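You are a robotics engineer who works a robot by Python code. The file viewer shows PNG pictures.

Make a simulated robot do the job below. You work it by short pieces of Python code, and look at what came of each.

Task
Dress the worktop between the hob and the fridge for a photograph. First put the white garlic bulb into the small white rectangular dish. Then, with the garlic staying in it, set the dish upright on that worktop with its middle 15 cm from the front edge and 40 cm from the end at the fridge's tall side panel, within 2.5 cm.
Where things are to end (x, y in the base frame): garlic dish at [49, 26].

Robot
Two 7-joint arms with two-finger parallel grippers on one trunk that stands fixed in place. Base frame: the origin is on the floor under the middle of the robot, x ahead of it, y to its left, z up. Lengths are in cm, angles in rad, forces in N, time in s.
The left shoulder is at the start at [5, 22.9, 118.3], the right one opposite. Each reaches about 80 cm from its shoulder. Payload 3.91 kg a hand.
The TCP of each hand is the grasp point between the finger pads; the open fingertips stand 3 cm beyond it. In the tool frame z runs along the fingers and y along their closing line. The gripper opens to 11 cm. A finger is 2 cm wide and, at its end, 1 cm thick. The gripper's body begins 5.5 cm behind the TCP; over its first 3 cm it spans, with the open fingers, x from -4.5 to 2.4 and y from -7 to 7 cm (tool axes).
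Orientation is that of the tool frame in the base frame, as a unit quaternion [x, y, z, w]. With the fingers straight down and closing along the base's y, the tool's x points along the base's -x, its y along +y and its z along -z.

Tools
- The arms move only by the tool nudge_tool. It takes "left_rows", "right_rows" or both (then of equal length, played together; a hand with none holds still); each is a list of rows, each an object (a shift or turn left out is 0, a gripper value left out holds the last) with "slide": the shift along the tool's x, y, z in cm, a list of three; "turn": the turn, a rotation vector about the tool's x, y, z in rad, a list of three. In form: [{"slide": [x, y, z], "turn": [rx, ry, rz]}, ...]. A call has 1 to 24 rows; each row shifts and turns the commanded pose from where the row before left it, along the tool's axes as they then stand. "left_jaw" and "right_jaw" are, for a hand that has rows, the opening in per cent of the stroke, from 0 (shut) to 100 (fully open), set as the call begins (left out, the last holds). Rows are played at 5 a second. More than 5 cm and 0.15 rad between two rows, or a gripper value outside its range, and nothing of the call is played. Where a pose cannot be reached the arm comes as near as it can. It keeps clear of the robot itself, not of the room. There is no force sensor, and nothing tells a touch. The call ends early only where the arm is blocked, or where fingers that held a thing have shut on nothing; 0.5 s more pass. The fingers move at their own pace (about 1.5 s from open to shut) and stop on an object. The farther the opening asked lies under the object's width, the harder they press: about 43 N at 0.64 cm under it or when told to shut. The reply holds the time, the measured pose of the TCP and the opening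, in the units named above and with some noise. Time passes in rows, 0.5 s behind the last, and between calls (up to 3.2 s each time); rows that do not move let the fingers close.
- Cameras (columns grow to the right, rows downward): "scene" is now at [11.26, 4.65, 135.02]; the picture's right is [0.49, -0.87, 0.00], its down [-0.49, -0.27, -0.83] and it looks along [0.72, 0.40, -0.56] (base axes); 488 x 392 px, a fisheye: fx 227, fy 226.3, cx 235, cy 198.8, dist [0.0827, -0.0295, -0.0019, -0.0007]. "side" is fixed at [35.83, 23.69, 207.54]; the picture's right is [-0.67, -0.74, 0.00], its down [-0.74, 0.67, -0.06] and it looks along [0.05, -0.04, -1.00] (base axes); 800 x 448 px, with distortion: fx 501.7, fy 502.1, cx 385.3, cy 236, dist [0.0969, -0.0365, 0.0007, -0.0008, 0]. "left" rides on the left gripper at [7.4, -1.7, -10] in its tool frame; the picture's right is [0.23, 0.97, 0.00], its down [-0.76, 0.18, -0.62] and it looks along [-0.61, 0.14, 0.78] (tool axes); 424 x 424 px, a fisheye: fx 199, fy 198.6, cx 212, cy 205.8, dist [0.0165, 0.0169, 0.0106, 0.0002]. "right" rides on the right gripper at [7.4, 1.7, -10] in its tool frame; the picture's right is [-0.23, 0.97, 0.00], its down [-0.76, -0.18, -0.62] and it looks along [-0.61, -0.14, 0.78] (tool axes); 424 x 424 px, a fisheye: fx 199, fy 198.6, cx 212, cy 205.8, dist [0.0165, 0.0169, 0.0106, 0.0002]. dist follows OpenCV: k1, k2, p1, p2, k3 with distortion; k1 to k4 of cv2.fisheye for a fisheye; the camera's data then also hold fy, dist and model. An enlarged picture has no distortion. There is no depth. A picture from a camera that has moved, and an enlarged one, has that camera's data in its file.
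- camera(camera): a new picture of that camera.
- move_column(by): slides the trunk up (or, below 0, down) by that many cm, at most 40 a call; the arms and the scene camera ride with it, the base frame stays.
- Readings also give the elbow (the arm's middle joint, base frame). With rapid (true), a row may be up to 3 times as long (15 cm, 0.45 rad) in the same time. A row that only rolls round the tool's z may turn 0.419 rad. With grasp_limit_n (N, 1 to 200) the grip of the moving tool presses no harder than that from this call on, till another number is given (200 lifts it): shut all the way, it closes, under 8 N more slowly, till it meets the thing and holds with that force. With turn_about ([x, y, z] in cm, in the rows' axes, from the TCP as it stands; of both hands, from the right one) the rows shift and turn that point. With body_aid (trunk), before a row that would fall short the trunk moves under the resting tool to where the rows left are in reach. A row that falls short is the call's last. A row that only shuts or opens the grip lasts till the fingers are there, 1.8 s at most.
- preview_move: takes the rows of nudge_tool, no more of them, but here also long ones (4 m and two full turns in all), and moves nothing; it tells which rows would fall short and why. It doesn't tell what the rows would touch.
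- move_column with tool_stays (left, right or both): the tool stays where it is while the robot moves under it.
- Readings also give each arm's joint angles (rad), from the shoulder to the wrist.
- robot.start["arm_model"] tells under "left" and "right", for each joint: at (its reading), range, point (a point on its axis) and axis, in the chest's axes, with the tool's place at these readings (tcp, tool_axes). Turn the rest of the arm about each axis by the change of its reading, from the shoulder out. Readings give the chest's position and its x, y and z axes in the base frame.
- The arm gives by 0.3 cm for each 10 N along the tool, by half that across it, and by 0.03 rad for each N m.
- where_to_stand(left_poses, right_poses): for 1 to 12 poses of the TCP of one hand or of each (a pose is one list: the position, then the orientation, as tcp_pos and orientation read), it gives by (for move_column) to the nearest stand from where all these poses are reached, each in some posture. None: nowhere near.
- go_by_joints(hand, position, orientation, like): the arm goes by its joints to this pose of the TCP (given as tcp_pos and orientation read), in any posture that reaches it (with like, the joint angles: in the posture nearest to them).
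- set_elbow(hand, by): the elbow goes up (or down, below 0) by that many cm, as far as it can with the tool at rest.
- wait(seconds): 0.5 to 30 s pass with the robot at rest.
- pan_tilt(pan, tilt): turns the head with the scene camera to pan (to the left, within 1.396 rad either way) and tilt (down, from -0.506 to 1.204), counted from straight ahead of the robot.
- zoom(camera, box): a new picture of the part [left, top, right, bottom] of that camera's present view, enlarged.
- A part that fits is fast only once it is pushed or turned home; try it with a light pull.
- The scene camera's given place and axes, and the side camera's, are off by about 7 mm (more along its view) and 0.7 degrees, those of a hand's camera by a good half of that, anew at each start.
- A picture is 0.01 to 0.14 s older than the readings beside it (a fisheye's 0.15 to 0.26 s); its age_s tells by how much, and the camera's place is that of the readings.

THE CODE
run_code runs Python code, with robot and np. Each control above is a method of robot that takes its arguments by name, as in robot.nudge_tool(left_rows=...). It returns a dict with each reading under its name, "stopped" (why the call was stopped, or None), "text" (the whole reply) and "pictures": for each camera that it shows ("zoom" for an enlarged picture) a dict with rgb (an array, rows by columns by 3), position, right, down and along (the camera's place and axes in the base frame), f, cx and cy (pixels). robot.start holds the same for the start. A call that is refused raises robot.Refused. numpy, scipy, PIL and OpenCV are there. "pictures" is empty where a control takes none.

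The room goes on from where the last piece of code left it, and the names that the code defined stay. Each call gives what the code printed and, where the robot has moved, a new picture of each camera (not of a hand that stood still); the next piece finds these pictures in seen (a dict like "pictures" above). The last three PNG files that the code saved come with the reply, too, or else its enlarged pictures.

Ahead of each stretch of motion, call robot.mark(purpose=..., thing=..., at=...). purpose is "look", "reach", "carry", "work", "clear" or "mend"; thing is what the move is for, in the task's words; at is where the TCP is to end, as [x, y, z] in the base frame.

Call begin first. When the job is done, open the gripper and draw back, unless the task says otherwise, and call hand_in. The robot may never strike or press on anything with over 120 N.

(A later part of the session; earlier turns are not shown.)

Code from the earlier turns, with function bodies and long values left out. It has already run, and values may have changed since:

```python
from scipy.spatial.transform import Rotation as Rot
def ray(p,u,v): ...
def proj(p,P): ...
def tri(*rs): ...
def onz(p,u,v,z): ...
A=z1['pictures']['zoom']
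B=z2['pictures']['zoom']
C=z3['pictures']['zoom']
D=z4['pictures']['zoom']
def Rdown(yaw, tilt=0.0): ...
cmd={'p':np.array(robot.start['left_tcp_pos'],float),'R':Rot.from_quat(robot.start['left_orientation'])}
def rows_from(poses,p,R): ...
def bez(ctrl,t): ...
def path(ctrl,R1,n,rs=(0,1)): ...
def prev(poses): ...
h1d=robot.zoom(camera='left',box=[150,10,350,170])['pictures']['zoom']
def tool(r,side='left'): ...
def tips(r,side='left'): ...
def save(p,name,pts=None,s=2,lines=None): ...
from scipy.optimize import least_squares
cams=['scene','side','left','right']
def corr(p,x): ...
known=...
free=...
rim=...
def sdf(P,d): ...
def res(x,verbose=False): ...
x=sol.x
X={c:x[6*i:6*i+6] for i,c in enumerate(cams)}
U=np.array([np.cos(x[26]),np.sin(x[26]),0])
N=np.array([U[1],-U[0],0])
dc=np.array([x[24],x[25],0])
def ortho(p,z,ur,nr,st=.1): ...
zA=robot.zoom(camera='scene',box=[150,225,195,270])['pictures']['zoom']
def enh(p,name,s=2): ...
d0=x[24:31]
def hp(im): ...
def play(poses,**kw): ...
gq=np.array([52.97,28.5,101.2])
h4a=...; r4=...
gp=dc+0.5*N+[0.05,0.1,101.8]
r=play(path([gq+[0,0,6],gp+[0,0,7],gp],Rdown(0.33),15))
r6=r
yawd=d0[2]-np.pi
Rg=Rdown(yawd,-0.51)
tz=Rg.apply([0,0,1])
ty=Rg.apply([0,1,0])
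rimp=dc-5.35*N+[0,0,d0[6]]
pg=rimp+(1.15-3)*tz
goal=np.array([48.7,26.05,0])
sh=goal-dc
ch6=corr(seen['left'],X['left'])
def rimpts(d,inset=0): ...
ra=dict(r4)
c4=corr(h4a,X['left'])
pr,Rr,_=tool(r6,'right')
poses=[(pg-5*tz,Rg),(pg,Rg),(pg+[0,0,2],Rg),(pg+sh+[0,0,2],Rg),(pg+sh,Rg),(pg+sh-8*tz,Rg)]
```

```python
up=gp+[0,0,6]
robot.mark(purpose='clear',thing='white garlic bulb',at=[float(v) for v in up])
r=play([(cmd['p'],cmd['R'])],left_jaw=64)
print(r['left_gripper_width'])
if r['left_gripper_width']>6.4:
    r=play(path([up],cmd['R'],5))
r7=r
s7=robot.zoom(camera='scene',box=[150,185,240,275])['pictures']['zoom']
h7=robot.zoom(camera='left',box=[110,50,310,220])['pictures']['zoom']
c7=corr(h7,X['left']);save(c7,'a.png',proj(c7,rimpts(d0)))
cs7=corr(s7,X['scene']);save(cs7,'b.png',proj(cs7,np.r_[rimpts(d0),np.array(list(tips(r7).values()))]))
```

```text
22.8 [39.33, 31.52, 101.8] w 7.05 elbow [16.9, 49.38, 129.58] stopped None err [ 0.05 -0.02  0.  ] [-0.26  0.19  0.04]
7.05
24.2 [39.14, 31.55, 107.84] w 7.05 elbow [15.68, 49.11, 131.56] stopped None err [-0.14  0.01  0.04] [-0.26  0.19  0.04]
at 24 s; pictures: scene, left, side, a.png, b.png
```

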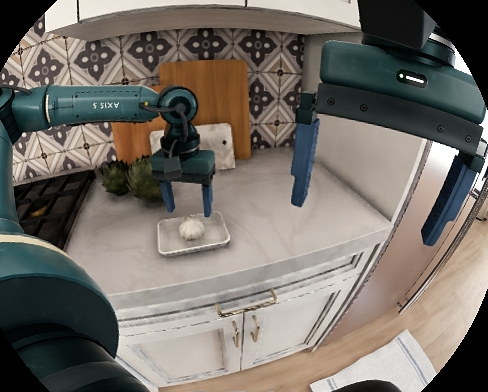

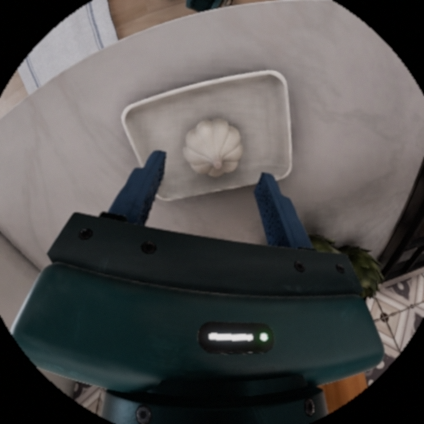

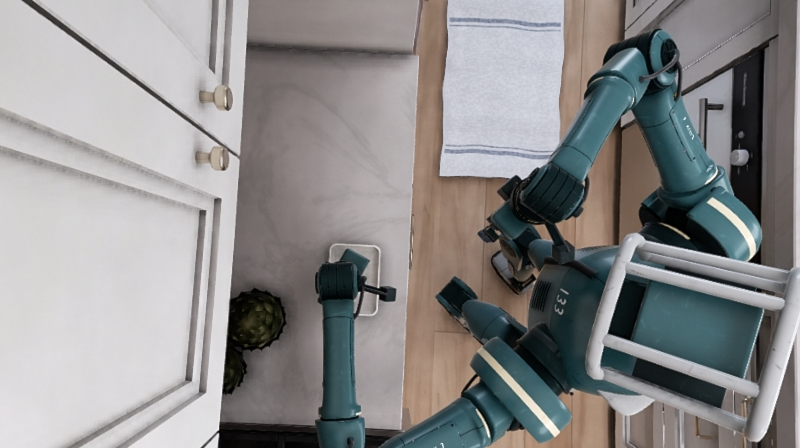

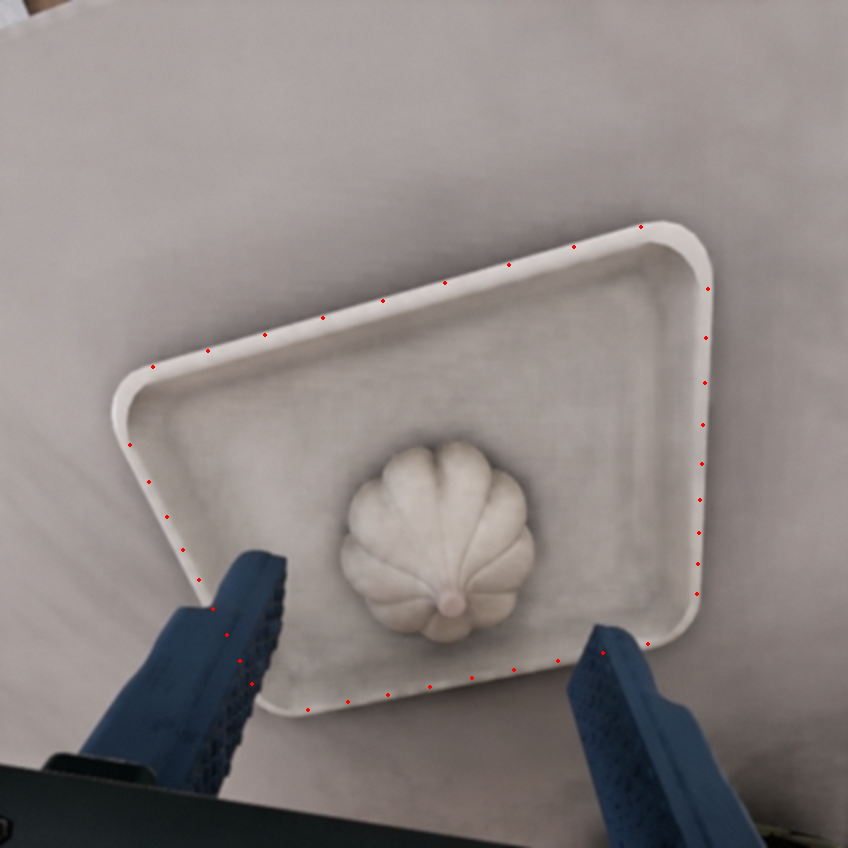

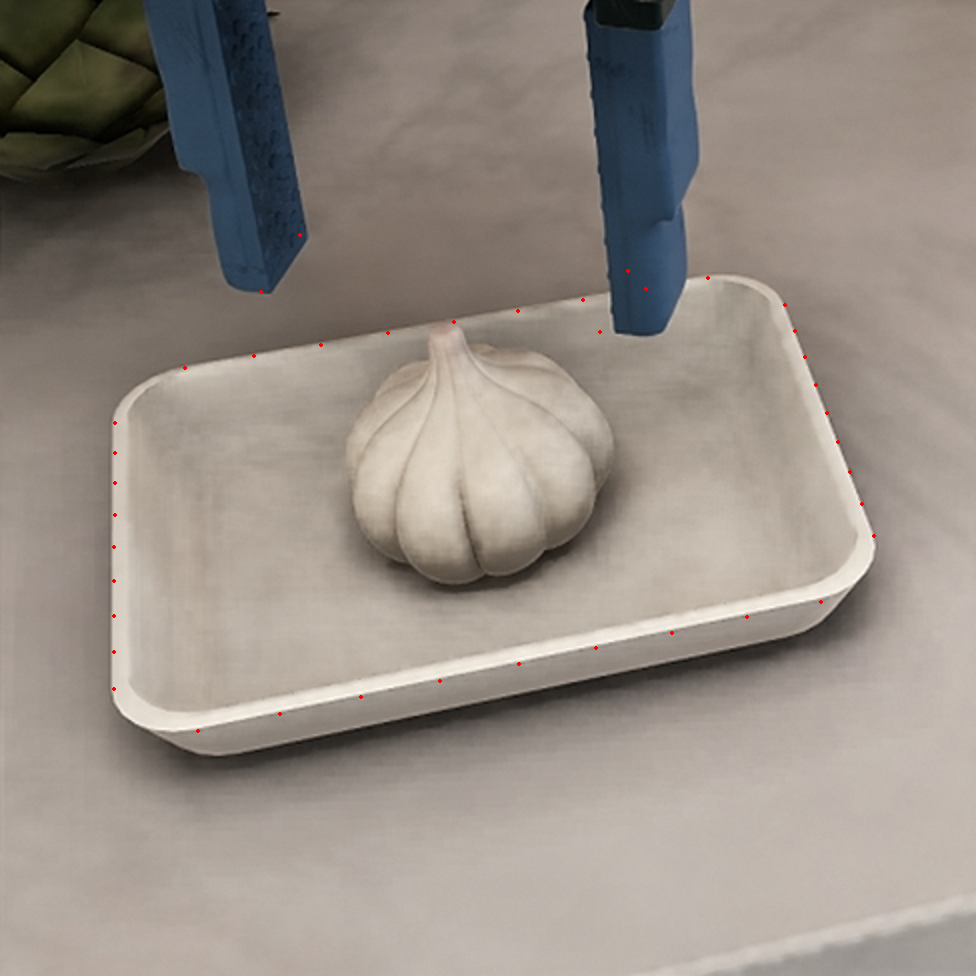

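```python
gtip=tri(ray(c7,225.5,300),ray(cs7,223,165))[0];gcen=tri(ray(c7,219,272),ray(cs7,240,229))[0];print(gtip,gcen,(gcen-dc)@N,(gcen-dc)@U)
rimp=dc-5.35*N-0.6*U+[0,0,100.05]
pg=rimp+(1.15-3)*tz
pre=pg-2.6*tz
ps=path([dc-4.5*N-0.4*U+[0,0,109.0],pre+[0,0,2.5],pre],Rg,15)
def fpts(p,R,w):
    return np.array([p+R.apply([sx,sy*(w/2+t),z]) for sx in(-1,0,1) for sy in(-1,1) for t in(0,.5,1) for z in (3,2,1)])
ok=True
for i,(p,R) in enumerate(ps):
    cl=[]
    for w in ([7,5,3.5,2] if i<5 else [4,2] if i<7 else [2]):
        f=fpts(p,R,w);cl.append((np.linalg.norm(f-gtip,axis=1).min()-.4,np.linalg.norm(f-gcen,axis=1).min()-2.8,f[:,2].min()-100.05))
    cl=np.min(cl,0);ok&=cl.min()>0.2
    print(i,p,cl)
t=robot.preview_move(left_rows=rows_from(ps+[(pg,Rg)],cmd['p'],cmd['R']))['text'];print(t)
if ok and 'every row' in t:
    robot.mark(purpose='reach',thing='small white rectangular dish',at=[float(v) for v in pg])
    r=play(ps,left_jaw=16);r8=r;print(r['text'])
    s8=robot.zoom(camera='scene',box=[150,185,240,275])['pictures']['zoom']
    h8=robot.zoom(camera='left',box=[140,60,340,260])['pictures']['zoom']
    c8=corr(h8,X['left']);T8=np.array(list(tips(r8).values()));save(c8,'a.png',proj(c8,np.r_[rimpts(d0),T8]))
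    cs8=corr(s8,X['scene']);save(cs8,'b.png',proj(cs8,np.r_[rimpts(d0),T8]))
```

```text
[ 39.22  31.79 103.42] [39.33 31.49 99.94] 0.608242119755828 -0.03610126996110731
0 [ 39.21  31.46 107.83] [1.18 2.18 4.75]
1 [ 39.    31.21 107.89] [1.23 2.26 4.74]
2 [ 38.66  30.8  107.99] [1.29 2.36 4.71]
3 [ 38.19  30.26 108.07] [1.39 2.47 4.64]
4 [ 37.63  29.59 108.1 ] [1.64 2.62 4.48]
5 [ 36.99  28.84 108.04] [1.94 2.82 4.46]
6 [ 36.32  28.06 107.84] [2.15 2.98 4.13]
7 [ 35.66  27.29 107.47] [2.88 3.09 3.92]
8 [ 35.07  26.6  106.94] [3.44 3.16 3.33]
9 [ 34.6   26.06 106.27] [3.97 3.18 2.64]
10 [ 34.27  25.68 105.56] [4.41 3.15 1.92]
11 [ 34.08  25.46 104.9 ] [4.63 3.01 1.25]
12 [ 34.    25.37 104.38] [4.76 2.85 0.73]
13 [ 33.98  25.35 104.05] [4.77 2.73 0.4 ]
14 [ 33.98  25.35 103.93] [4.78 2.67 0.29]
every row is in reach
27.5 [33.87, 25.25, 103.98] w 1.8 elbow [20.29, 43.36, 135.83] stopped None err [-0.11 -0.1   0.05] [-0.25  0.24  0.26]
time_s: 27.5
left_tcp_pos: [33.87, 25.25, 103.98]
left_orientation: [0.372, 0.893, 0.236, 0.095]
left_gripper_width: 1.8
left_joint angles: [-0.649, 2.375, 0.696, 2.51, -1.705, 1.342, -2.389]
left_elbow: [20.29, 43.36, 135.83]
right_tcp_pos: [28.69, 2.13, 124.78]
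right_orientation: [-0.001, 1.0, 0.0, 0.0]
right_gripper_width: 11.0
right_joint angles: [1.988, 0.129, -1.129, 1.719, -1.049, 1.953, -1.354]
right_elbow: [33.03, -25.21, 131.72]
left joints allow a turn about the tool's z of: [0.524, -5.411]
trunk travel left (down, up): [-40.3, 10.0]
chest position: [0.08, 0.13, 118.35]
chest axes: [[1.0, 0.0, 0.0], [0.0, 1.0, -0.0001], [0.0, 0.0001, 1.0]]
head pan, tilt: [0.508, 0.592]
at 28 s; pictures: scene, left, side, a.png, b.png
```

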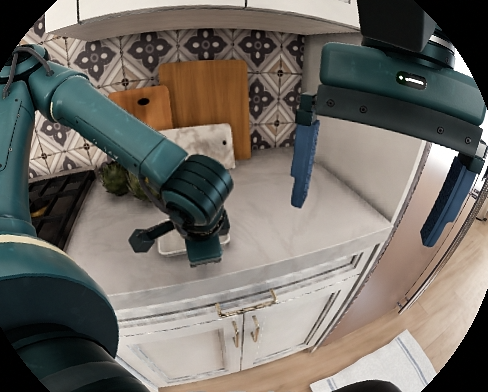

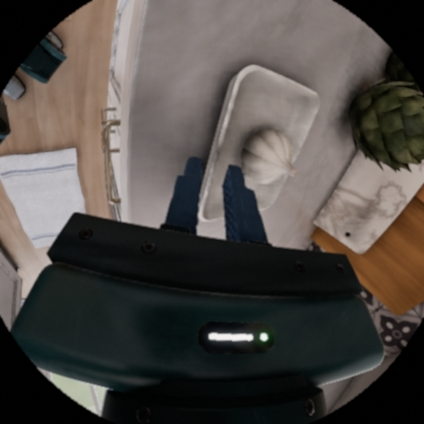

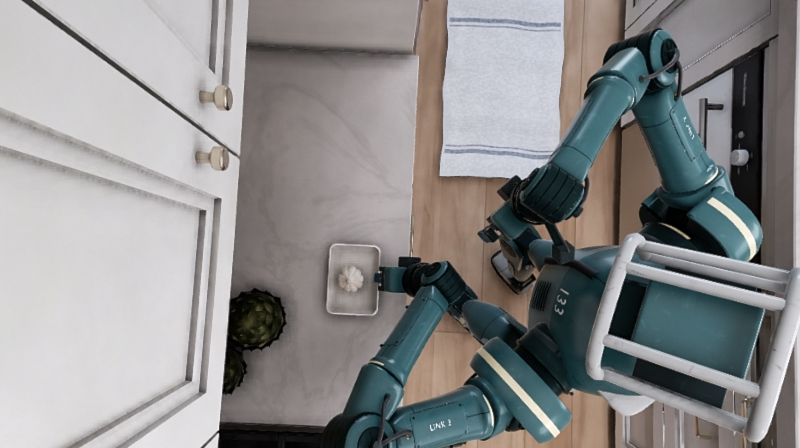

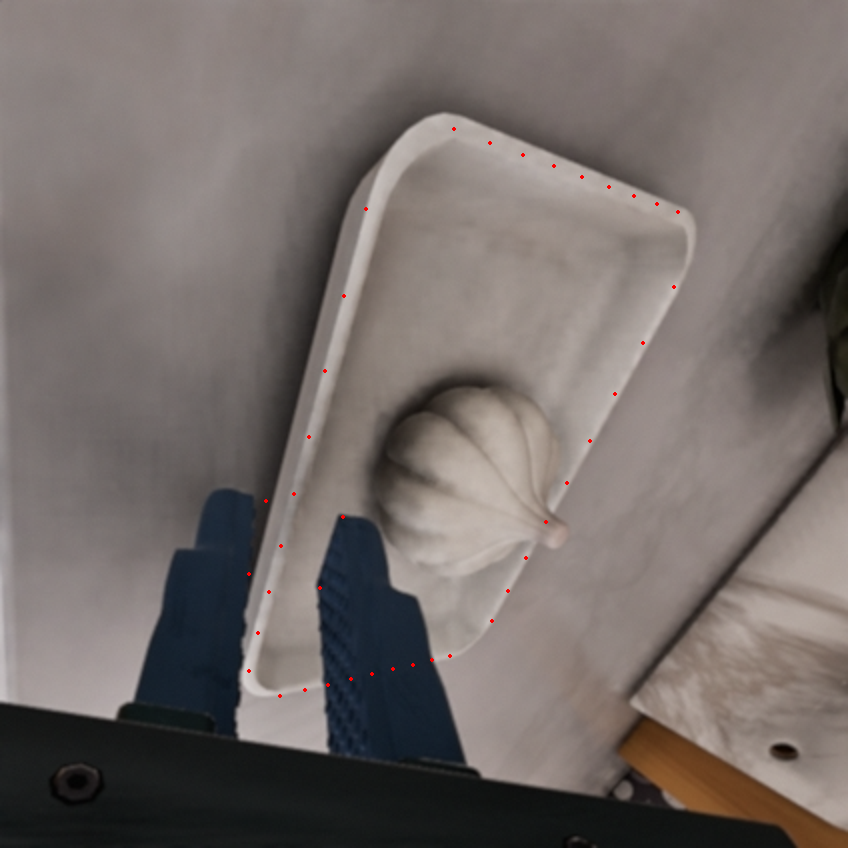

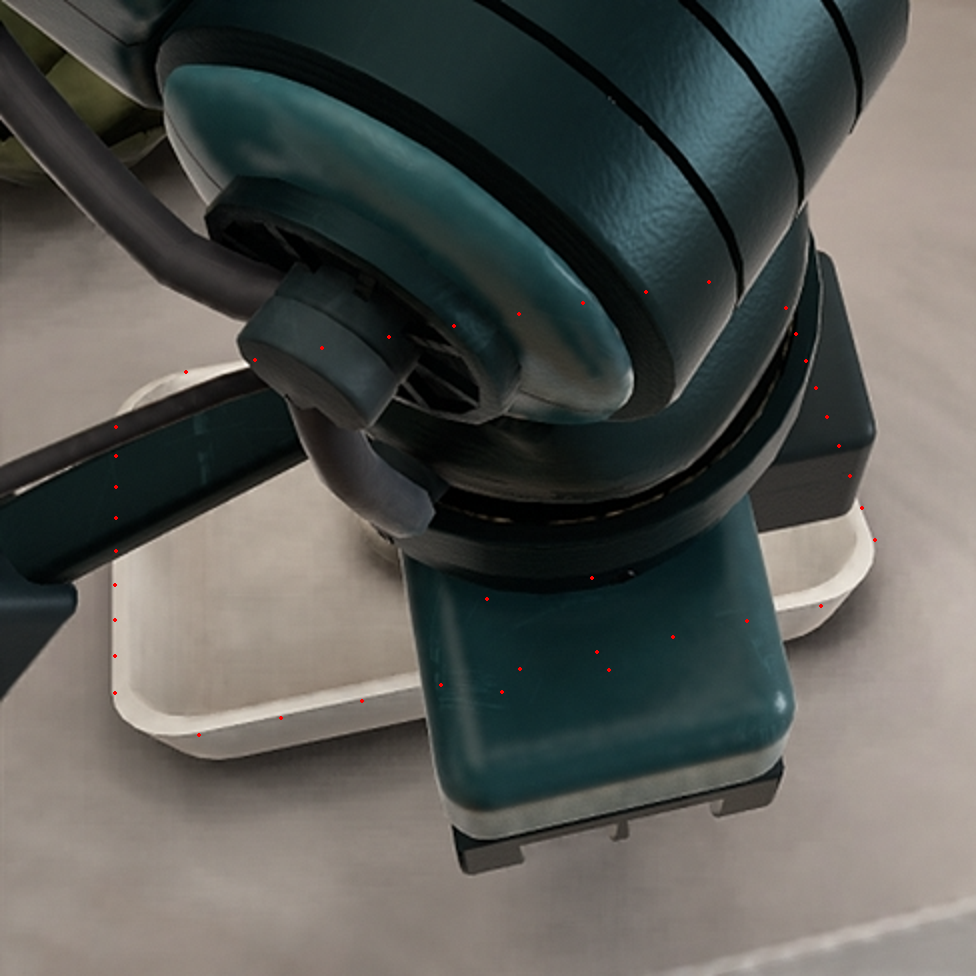

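```python
hf=lambda L,s=2:[((u+.5)/s-.5,(v+.5)/s-.5) for u,v in L]
known+= [('left',h8,tips(r8)[(1,-1)],hf([(254,495)])[0]),('left',h8,tips(r8)[(1,1)],hf([(339,514)])[0]),('left',h8,tips(r8)[(-1,1)],hf([(317,586)])[0]),
         ('scene',s7,tips(r7)[(1,1)],hf([(269,293)])[0]),('scene',s7,tips(r7)[(-1,1)],hf([(308,238)])[0]),('scene',s7,tips(r7)[(1,-1)],hf([(613,333)])[0])]
rim+=[('left',h7,hf([(150,366),(400,293),(640,225),(713,290),(701,590),(650,647),(310,715),(120,445),(198,595)])),
      ('left',h8,hf([(460,115),(680,205),(677,288),(495,621),(450,656),(285,695),(247,670),(306,437),(366,200)]))]
free['tip2']=[('left',h7,(225.5,300)),('scene',s7,(223,165)),('left',h8,(279,267))]
sol=least_squares(res,np.r_[x,gtip]);x2=sol.x;res(x2,True)
X={c:x2[6*i:6*i+6] for i,c in enumerate(cams)}
for c in cams:print(c,X[c][:3],X[c][3:]*57.3)
d0=x2[24:31];print(d0)
U=np.array([np.cos(d0[2]),np.sin(d0[2]),0]);N=np.array([U[1],-U[0],0]);dc=np.array([d0[0],d0[1],0])
c8=corr(h8,X['left']);czA=corr(zA,X['scene'])
for z in (97.6,97.9,98.2,98.5):
    print(z,'lower edge',[round(float((onz(p,u,v,z)-dc)@N),2) for p,(u,v) in [(c8,hf([(342,225)])[0]),(c8,hf([(288,437)])[0]),(czA,hf([(500,617)])[0]),(czA,hf([(900,535)])[0])]],
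      'front',[round(float((onz(corr(p,X[c]),u,v,z)-dc)@N),2) for c,p,u,v in [('side',A,598.5,0),('scene',B,487,387),('left',h1d,0,44.5),('left',h7,0,17),('left',h8,7,345)]])
p,R,w=tool(r8);print('rim centre in tool',R.inv().apply(dc-(d0[4]-.18)*N+[0,0,d0[6]]-p))
sd8=robot.zoom(camera='side',box=[320,240,400,320])['pictures']['zoom']
```

```text
scene known 0.06
scene known 0.07
scene known 0.11
left known 0.1
left known 0.06
left known 0.14
left known 0.11
left known 0.03
left known 0.13
scene known 0.06
scene known 0.04
scene known 0.07
left known 0.21
left known 0.04
left known 0.03
scene known 0.07
scene known 0.06
scene known 0.17
side tip [ 52.15  28.26 103.06] 0.06
scene tip [ 52.15  28.26 103.06] 0.03
scene tip [ 52.15  28.26 103.06] 0.03
left tip [ 52.15  28.26 103.06] 0.05
side corner [ 65.77 -12.78  97.99] 0.0
scene corner [ 65.77 -12.78  97.99] 0.0
left tip2 [ 39.22  31.9  103.37] 0.05
scene tip2 [ 39.22  31.9  103.37] 0.07
left tip2 [ 39.22  31.9  103.37] 0.04
side [-0.02 -0.09 -0.05 -0.08 -0.01 -0.05 -0.04 -0.01  0.03 -0.01  0.05 -0.01]
scene [-0.1  -0.02 -0.06 -0.06 -0.07 -0.05  0.08  0.07]
left [ 0.07  0.05  0.03 -0.   -0.05 -0.19 -0.07 -0.09]
right [ 0.11 -0.05  0.   -0.02  0.11 -0.04 -0.02]
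left [-0.11 -0.08 -0.15 -0.13 -0.07 -0.08  0.04 -0.05 -0.09  0.03  0.07  0.06]
left [0.   0.02 0.01 0.05 0.07 0.05 0.13 0.17 0.14]
left [ 0.08 -0.01  0.12  0.15  0.02  0.02  0.06  0.05  0.06]
scene [-0.42  1.18  1.22] [-0.25  0.12  0.45]
side [-0.15  0.09 -0.28] [-0.14 -0.31  0.05]
left [-0.15  0.06  0.41] [-0.56  0.04  0.25]
right [ 0.17 -0.03 -0.26] [0.11 0.09 0.  ]
[38.9  31.18  2.35  7.56  5.57  1.7  99.99]
97.6 lower edge [-4.34, -4.45, -4.08, -4.14] front [-11.84, -11.55, -11.7, -11.89, -11.87]
97.9 lower edge [-4.55, -4.66, -4.36, -4.42] front [-11.83, -11.77, -11.56, -11.81, -11.92]
98.2 lower edge [-4.76, -4.87, -4.64, -4.7] front [-11.82, -12.0, -11.42, -11.73, -11.97]
98.5 lower edge [-4.97, -5.08, -4.93, -4.99] front [-11.8, -12.22, -11.28, -11.65, -12.02]
rim centre in tool [0.63 0.09 4.63]
at 28 s; pictures: 065_zoom.png
```

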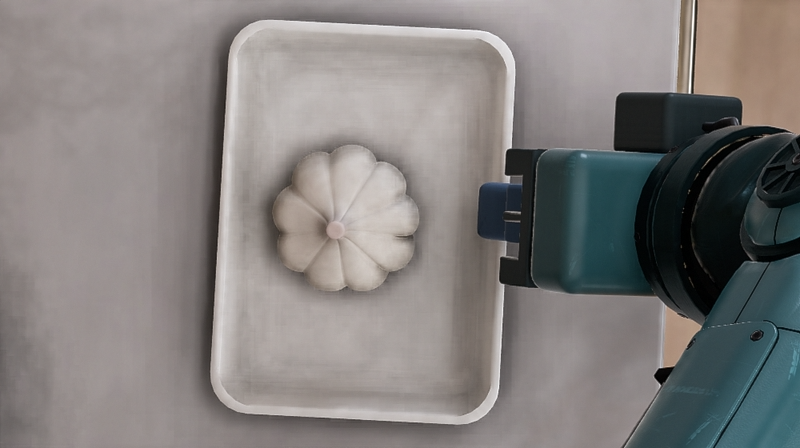

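```python
pg=cmd['p']+2.85*tz+0.18*ty
robot.mark(purpose='reach',thing='small white rectangular dish',at=[float(v) for v in pg])
r=play(path([pg],Rg,5));r9a=r
h9a=robot.zoom(camera='left',box=[140,40,360,260])['pictures']['zoom']
p,R,w=tool(r);print('rim centre in tool',R.inv().apply(dc-(d0[4]-.18)*N+[0,0,d0[6]]-p))
if not r['stopped']:
    r=play([(cmd['p'],cmd['R'])],left_jaw=0,grasp_limit_n=200);r9=r
    h9=robot.zoom(camera='left',box=[140,40,360,260])['pictures']['zoom']
    sd9=robot.zoom(camera='side',box=[320,240,400,320])['pictures']['zoom']
```

```text
28.8 [34.88, 26.24, 101.88] w 1.76 elbow [21.09, 43.72, 134.84] stopped None err [-0.19 -0.2   0.35] [-0.25  0.24  0.26]
rim centre in tool [ 0.65 -0.11  2.11]
29.8 [35.12, 26.28, 101.48] w 0.3 elbow [21.14, 43.69, 134.33] stopped None err [ 0.05 -0.16 -0.05] [0.1  0.22 0.26]
at 30 s; pictures: scene, left, side, 067_zoom.png, 069_zoom.png, 070_zoom.png
```

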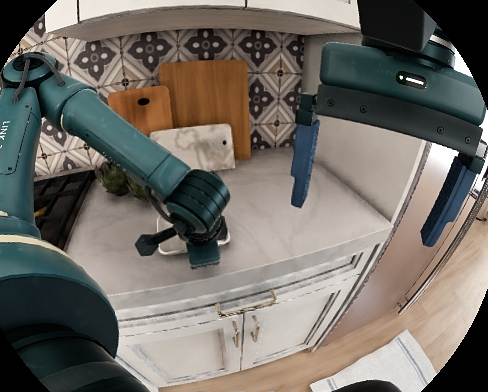

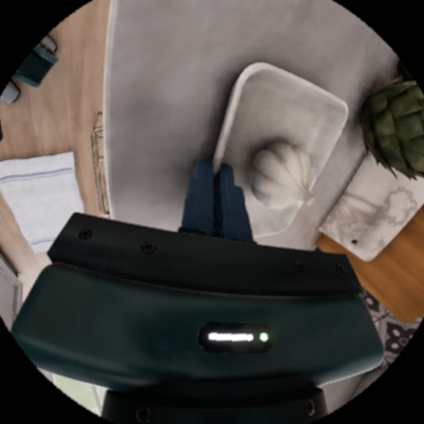

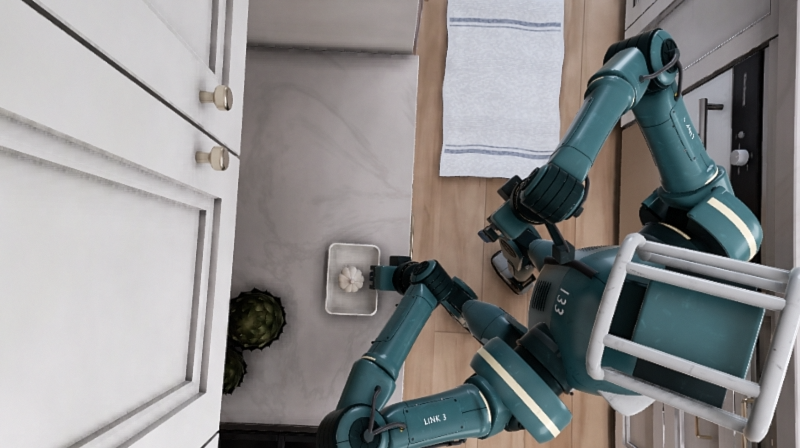

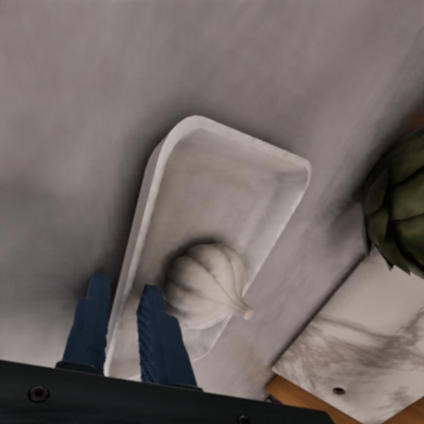

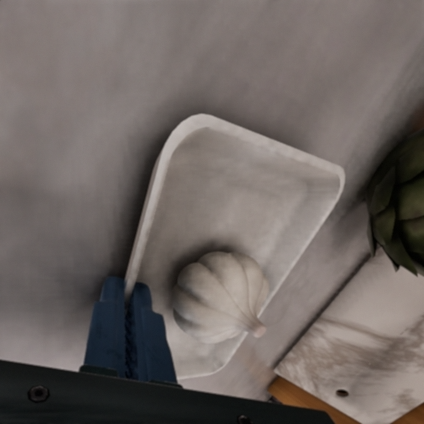

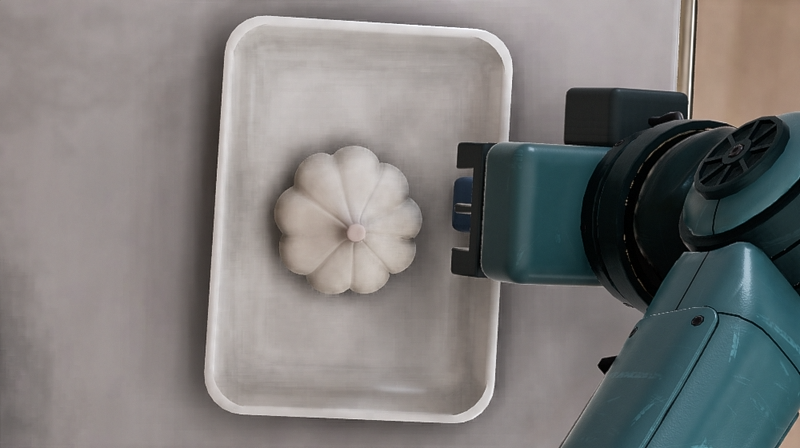

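```python
def rimloop(n=14):
    a,b,rr=d0[3],d0[4],d0[5];P=[];Nn=[]
    for s in(-1,1):
        for t in np.linspace(-1,1,n):
            P.append([s*b,t*(a-rr),0]);Nn.append([s,0,0]);P.append([t*(b-rr),s*a,0]);Nn.append([0,s,0])
        for s2_ in(-1,1):
            for an in (.4,.8,1.2):
                v=np.array([s*np.cos(an),s2_*np.sin(an),0]);P.append(np.array([s*(b-rr),s2_*(a-rr),0])+rr*v);Nn.append(v)
    return np.array(P),np.array(Nn)
R0d=Rot.from_matrix(np.stack([N,U,[0,0,1]],1))
def fitdish(obs,y0):
    def f(y):
        Rd=R0d*Rot.from_rotvec(y[3:]);out=[]
        for p,uvs in obs:
            for u,v in uvs:
                o,d=ray(p,u,v);o=Rd.inv().apply(o-y[:3]);d=Rd.inv().apply(d);P=o-d*o[2]/d[2]
                out.append(sdf(P,[0,0,np.pi/2,d0[3],d0[4],d0[5],0]))
        return np.array(out)
    s=least_squares(f,y0);print('centre',s.x[:3],'rot n,u,z deg',s.x[3:]*57.3,'rms',s.fun.std());return s.x
def loop(y): return y[:3]+(R0d*Rot.from_rotvec(y[3:])).apply(rimloop()[0])
c9=corr(h9,X['left']);cd9=corr(sd9,X['side'])
oh=(c9,[(210,115),(336,164),(337,200),(230,362),(212,374),(185,379),(162,150),(127,270),(183,122),(344,175)])
os_=(cd9,[(265,15.5),(470,28),(512,75),(495,380),(450,422),(245,414),(205,365),(224,60)])
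y0=np.r_[d0[0],d0[1],d0[6],0,0,0]
fitdish([(corr(h9a,X['left']),[(202,116),(303,157),(303,193),(210,352),(162,150),(110,350),(311,168),(178,124)])],y0)
fitdish([oh],y0);y9=fitdish([oh,os_],y0)
print('garlic tip',tri(ray(c9,260,331),ray(cd9,356,233)),'centre',tri(ray(c9,219,297),ray(cd9,348,220)))
save(c9,'a.png',proj(c9,loop(y9)))
hz=robot.zoom(camera='left',box=[180,120,260,200])['pictures']['zoom'];enh(hz,'b.png')
s9=robot.zoom(camera='scene',box=[150,185,240,275])['pictures']['zoom'];cs9=corr(s9,X['scene']);save(cs9,'c.png',proj(cs9,loop(y9)))
```

```text
centre [ 38.66  30.9  100.44] rot n,u,z deg [-0.63  1.4   0.2 ] rms 0.02120739232377473
centre [ 38.87  31.14 100.65] rot n,u,z deg [-0.55 -9.97 -0.11] rms 0.05130648668623735
centre [ 38.94  31.17 100.56] rot n,u,z deg [ -0.65 -10.74  -0.47] rms 0.055871652849801764
garlic tip (array([ 38.58,  31.35, 104.35]), [0.0, 0.0]) centre (array([ 39.21,  31.59, 100.93]), [0.11, 0.11])
at 30 s; pictures: a.png, b.png, c.png
```

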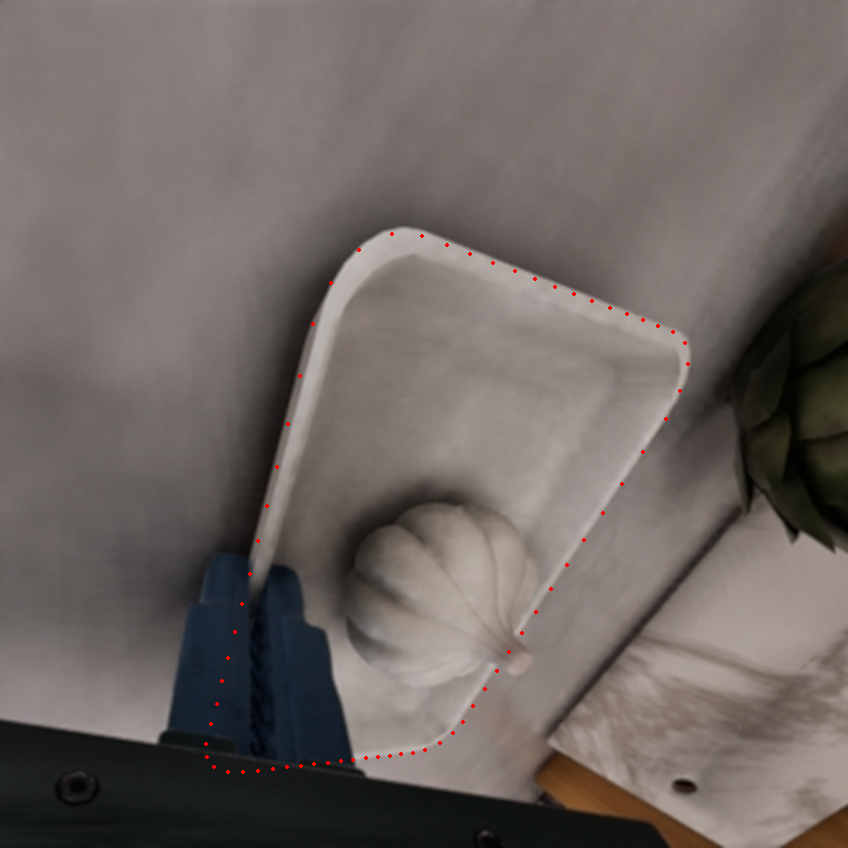

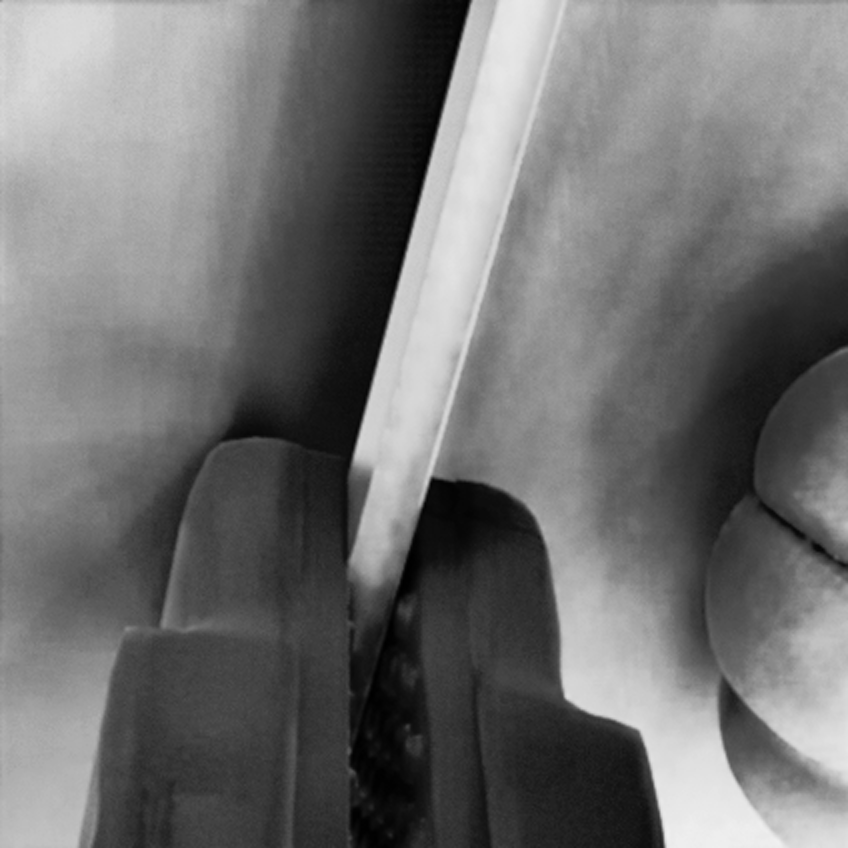

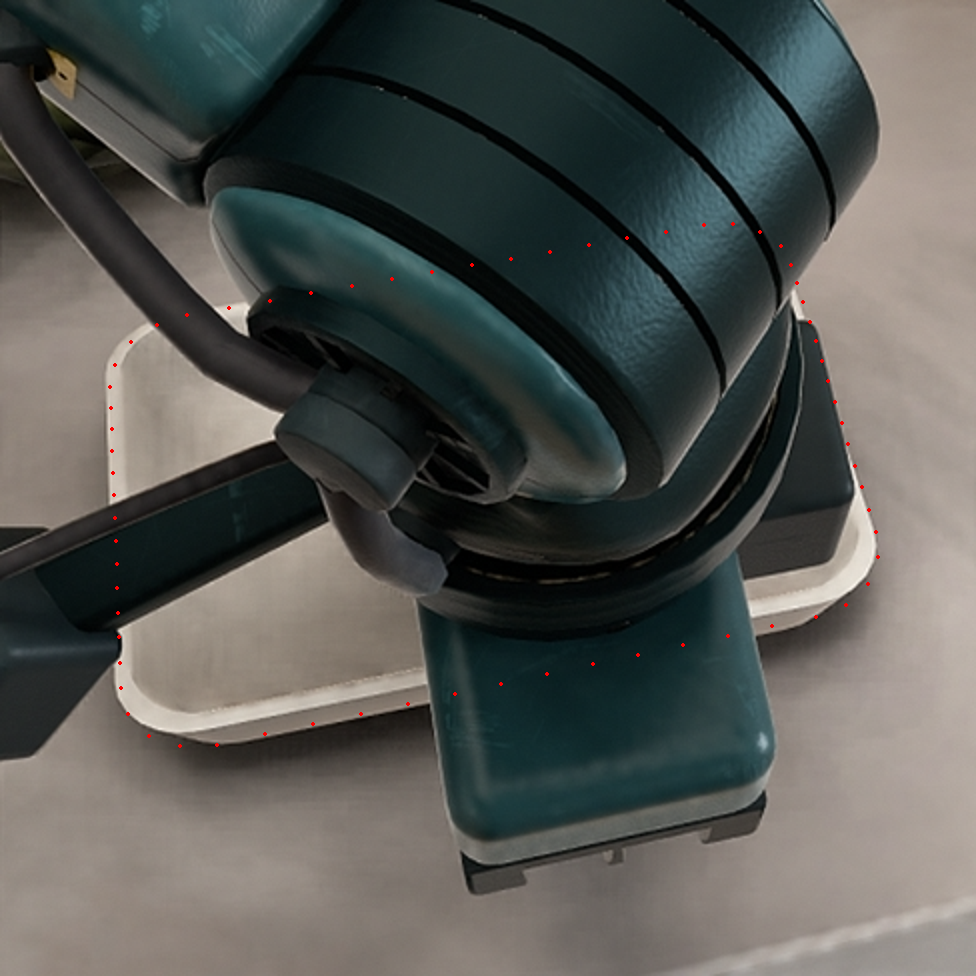

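```python
pin=y9[:3]+(R0d*Rot.from_rotvec(y9[3:])).apply([-5.39,0,0])+[0,0,.3]
Lv=Rot.from_rotvec(U*0.178)
Rl=Lv*cmd['R'];pl=pin+Lv.apply(cmd['p']-pin)
cl=pin+Lv.apply(y9[:3]+[0,0,.3]-pin)
sh=np.r_[goal[:2]-cl[:2],100.0-cl[2]]
pe=pl+sh;print(pin,cl,pl,pe,Rl.apply([0,0,1]))
ps=path([pl+[0,0,3.2],pe+[0,0,3.2],pe+[0,0,0.9]],Rl,16,rs=(0,0.45))
t=robot.preview_move(left_rows=rows_from(ps,cmd['p'],cmd['R']))['text'];print(t)
assert 'every row' in t and Rl.apply([0,0,1])[2]<-0.93
robot.mark(purpose='carry',thing='small white rectangular dish with the garlic',at=[float(v) for v in pe])
r=play(ps);r10=r
h10=robot.zoom(camera='left',box=[140,40,360,260])['pictures']['zoom']
sd10=robot.zoom(camera='side',box=[295,185,385,275])['pictures']['zoom']
s10=robot.zoom(camera='scene',box=[190,170,285,265])['pictures']['zoom']
```

```text
[35.16 27.46 99.86] [39.01 31.23 99.91] [ 35.29  26.66 101.65] [ 44.98  21.48 101.74] [ 0.23  0.23 -0.95]
every row is in reach
33.2 [44.98, 21.42, 102.57] w 0.3 elbow [26.04, 40.44, 133.22] stopped None err [-0.   -0.06 -0.07] [0.03 0.12 0.16]
at 33 s; pictures: scene, left, side, 076_zoom.png, 077_zoom.png, 078_zoom.png
```

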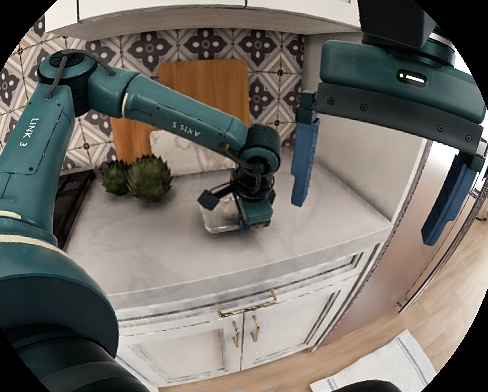

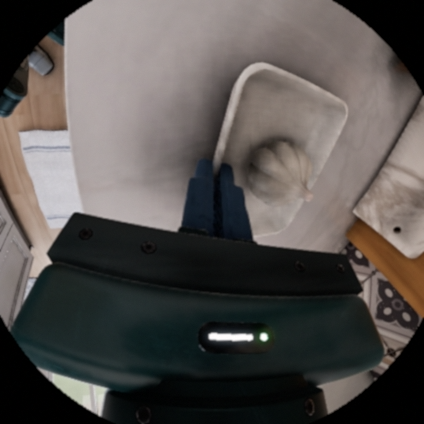

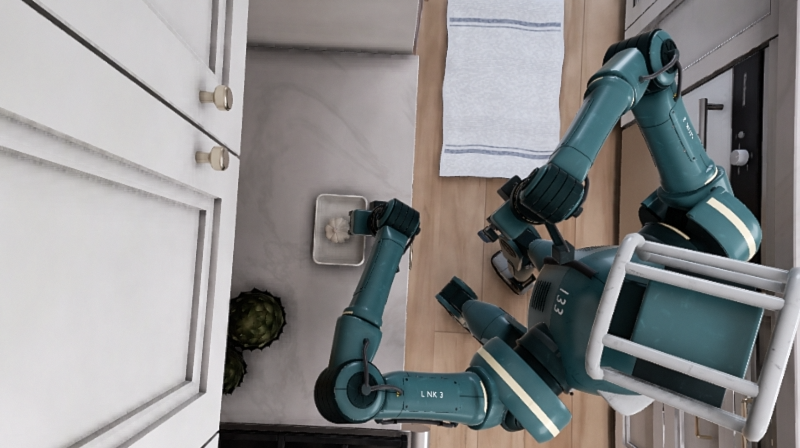

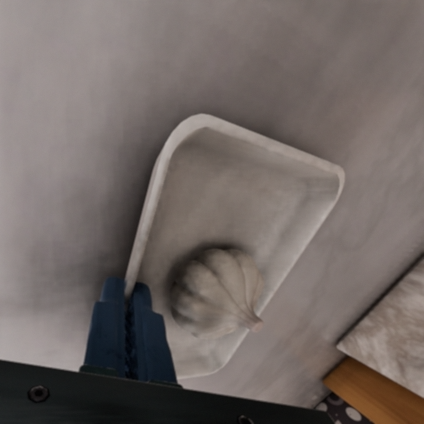

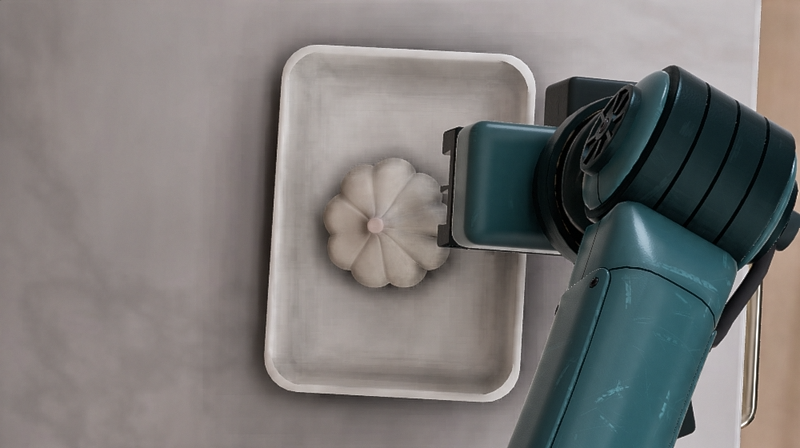

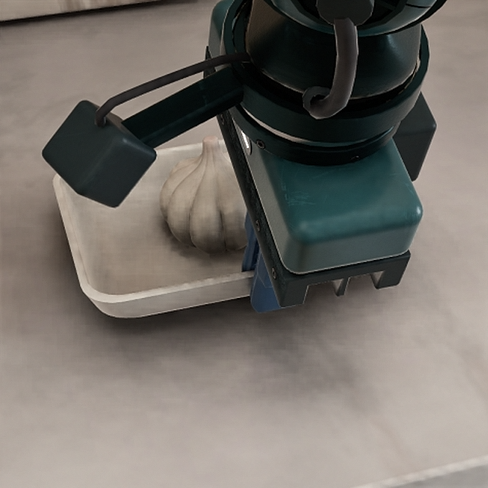

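```python
c10,cd10,cs10=corr(h10,X['left']),corr(sd10,X['side']),corr(s10,X['scene'])
oh=(c10,oh[1]);os_=(cd10,[(315,44),(500,53.5),(535,90),(520,360),(480,402),(300,392),(264,355),(281,85)])
oc=(cs10,[(54,190),(79,280),(122,302),(240,278),(170,148),(215,141)])
y1=np.r_[48.7,26,101,0,0,0]
fitdish([os_,oc],y1);y10=fitdish([oh,os_,oc],y1)
print('garlic tip',tri(ray(c10,256,324),ray(cd10,375,225),ray(cs10,210,141)))
cn=x2[34:37];print('from front',(y10[:3]-dc)@N+11.83,'from end',(y10[:3]-cn)@U)
```

```text
centre [ 48.58  26.11 100.99] rot n,u,z deg [-0.65  2.07 -0.46] rms 0.05305475671970116
centre [ 48.58  26.07 100.98] rot n,u,z deg [-0.85  1.74 -0.25] rms 0.09096533050815324
garlic tip (array([ 48.8 ,  26.89, 104.11]), [0.12, 0.03, 0.14])
from front 15.08344383921183 from end 39.654826644347494
at 33 s; pictures: none, as the robot has not moved
```

```python
pe=cmd['p']+[0.08,-0.1,-0.98];Re=Rot.from_rotvec(-U*0.015)*cmd['R']
robot.mark(purpose='carry',thing='small white rectangular dish with the garlic',at=[float(v) for v in pe])
r=play(path([pe],Re,4))
tz2=Re.apply([0,0,1]);pf=pe-5*tz2-1.5*N+5*U+[0,0,10]
robot.mark(purpose='clear',thing='small white rectangular dish',at=[float(v) for v in pf])
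r=play([(cmd['p'],cmd['R'])],left_jaw=15)
h11=robot.zoom(camera='left',box=[140,40,360,260])['pictures']['zoom']
s11=robot.zoom(camera='scene',box=[190,170,285,265])['pictures']['zoom']
print(pf)
prev([(pe-5*tz2,Re),(pf,Rdown(yawd,-0.1))])
```

```text
34.3 [44.91, 21.32, 101.74] w 0.3 elbow [26.61, 39.67, 132.72] stopped None err [-0.15 -0.06  0.08] [-0.17  0.32  0.03]
34.8 [45.12, 21.31, 101.75] w 1.54 elbow [26.61, 39.67, 132.72] stopped None err [ 0.06 -0.07  0.09] [-0.6   0.26 -0.05]
[ 39.27  22.66 116.36]
every row is in reach
at 35 s; pictures: scene, left, side, 082_zoom.png, 083_zoom.png
```

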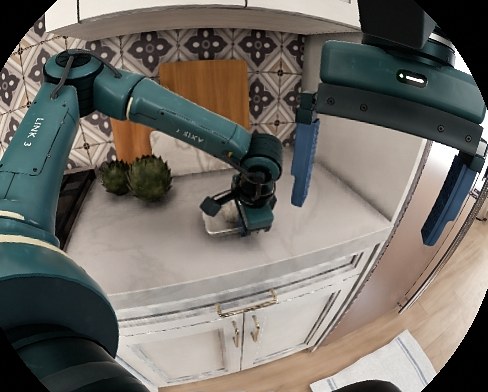

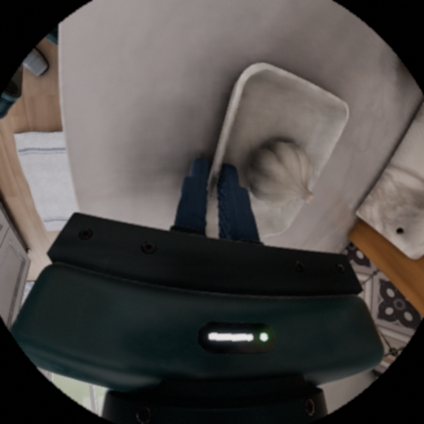

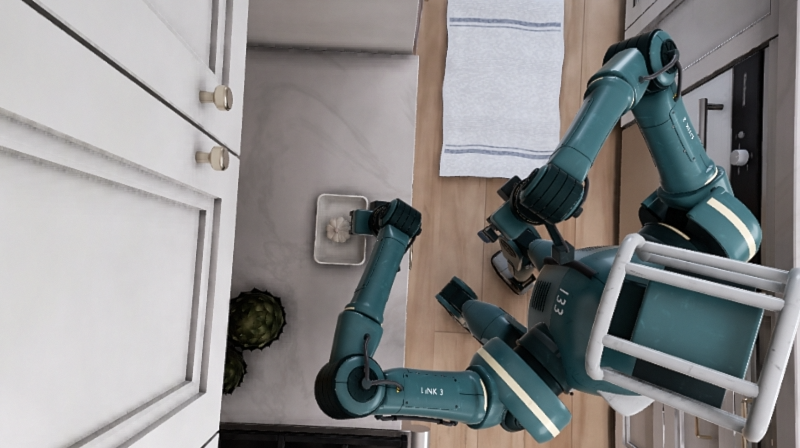

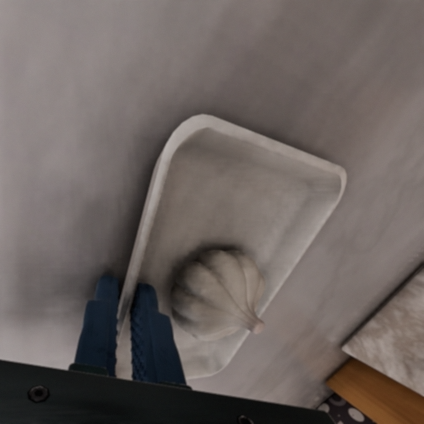

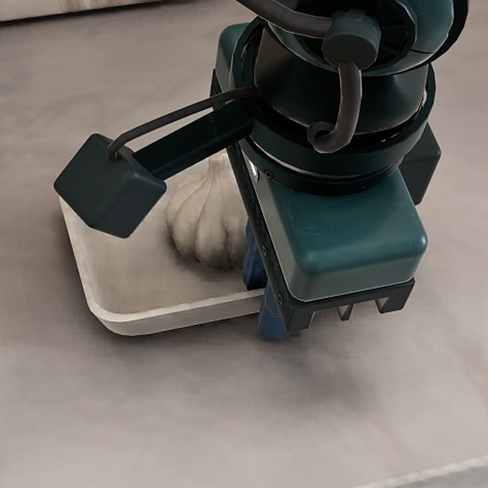

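```python
pf=np.array([36.5,25.,118.])
robot.mark(purpose='clear',thing='small white rectangular dish',at=[float(v) for v in pf])
r=play(path([pe-5*tz2],Re,5))
r=play(path([pe-10*tz2,pf],Rdown(yawd,-0.12),8),left_jaw=100)
sd12=robot.zoom(camera='side',box=[295,185,385,275])['pictures']['zoom']
s12=robot.zoom(camera='scene',box=[190,170,285,265])['pictures']['zoom']
```

```text
36.3 [43.82, 20.12, 106.33] w 1.58 elbow [25.23, 40.09, 134.34] stopped None err [-0.04 -0.05 -0.03] [-0.17  0.32  0.03]
38.4 [36.43, 25.0, 117.89] w 10.97 elbow [16.22, 47.17, 134.44] stopped None err [-0.07  0.   -0.11] [-0.02  0.11  0.24]
at 38 s; pictures: scene, left, side, 088_zoom.png, 089_zoom.png
```

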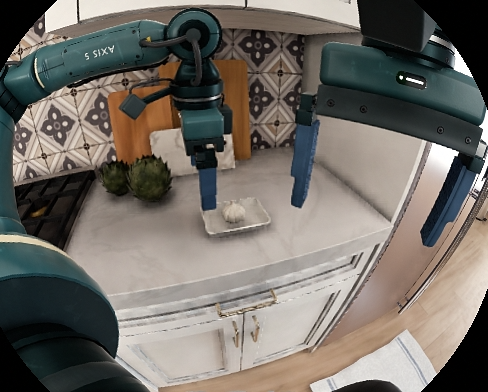

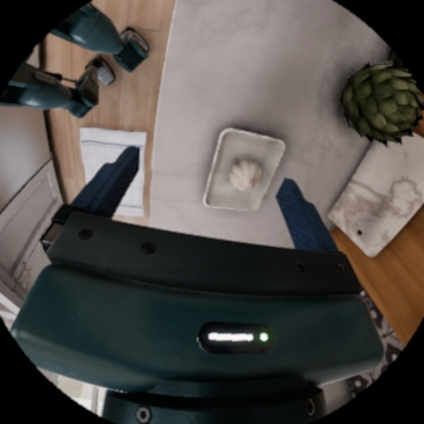

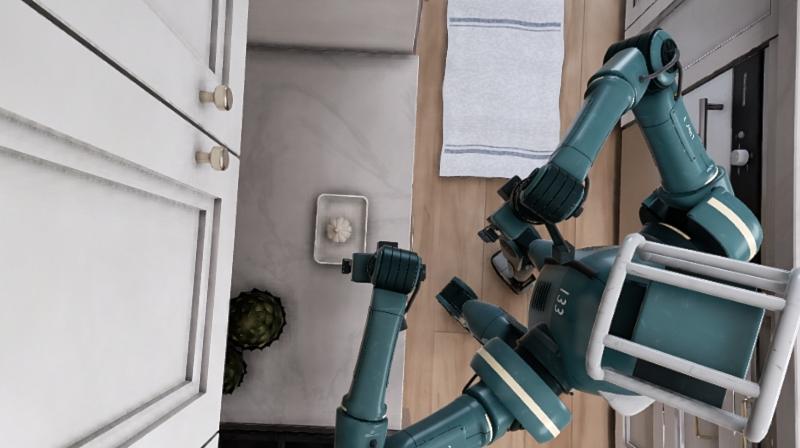

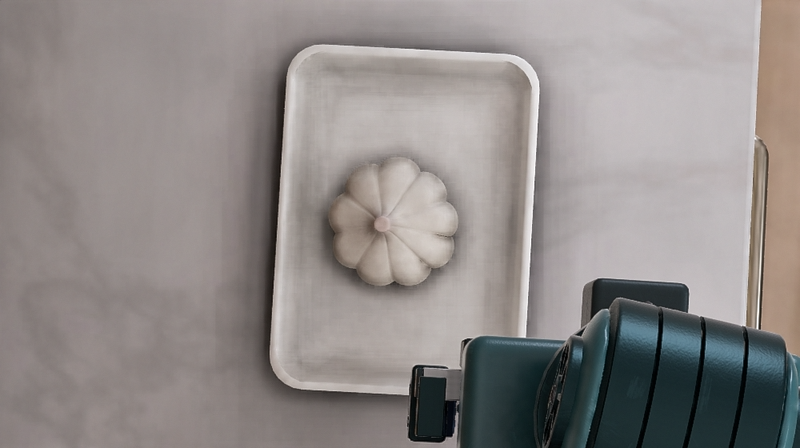

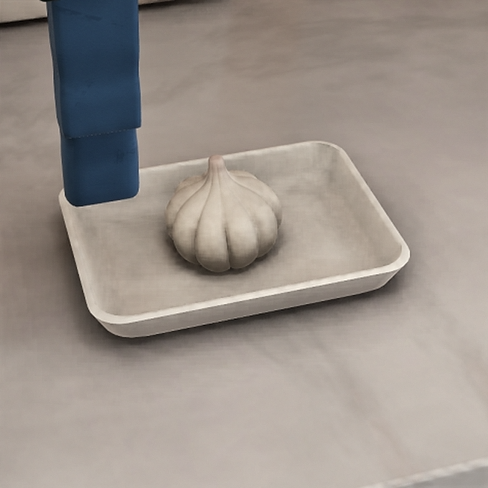

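```python
y12=fitdish([(corr(sd12,X['side']),[(320,43.5),(505,53.5),(539,90),(526,330),(400,394),(305,389),(270,355),(286,80)]),
 (corr(s12,X['scene']),[(60,205),(86,303),(128,323),(388,271),(408,247),(345,152),(305,141),(145,168)])],y1)
print('from front',(y12[:3]-dc)@N+11.83,'from end',(y12[:3]-cn)@U)
```

```text
centre [ 48.6   25.95 100.07] rot n,u,z deg [-0.01  0.5  -0.22] rms 0.05078224557289287
from front 15.01145054531436 from end 39.54894421646039
at 38 s; pictures: none, as the robot has not moved
```

Request:
hand_in()

```text
Handed in.
```

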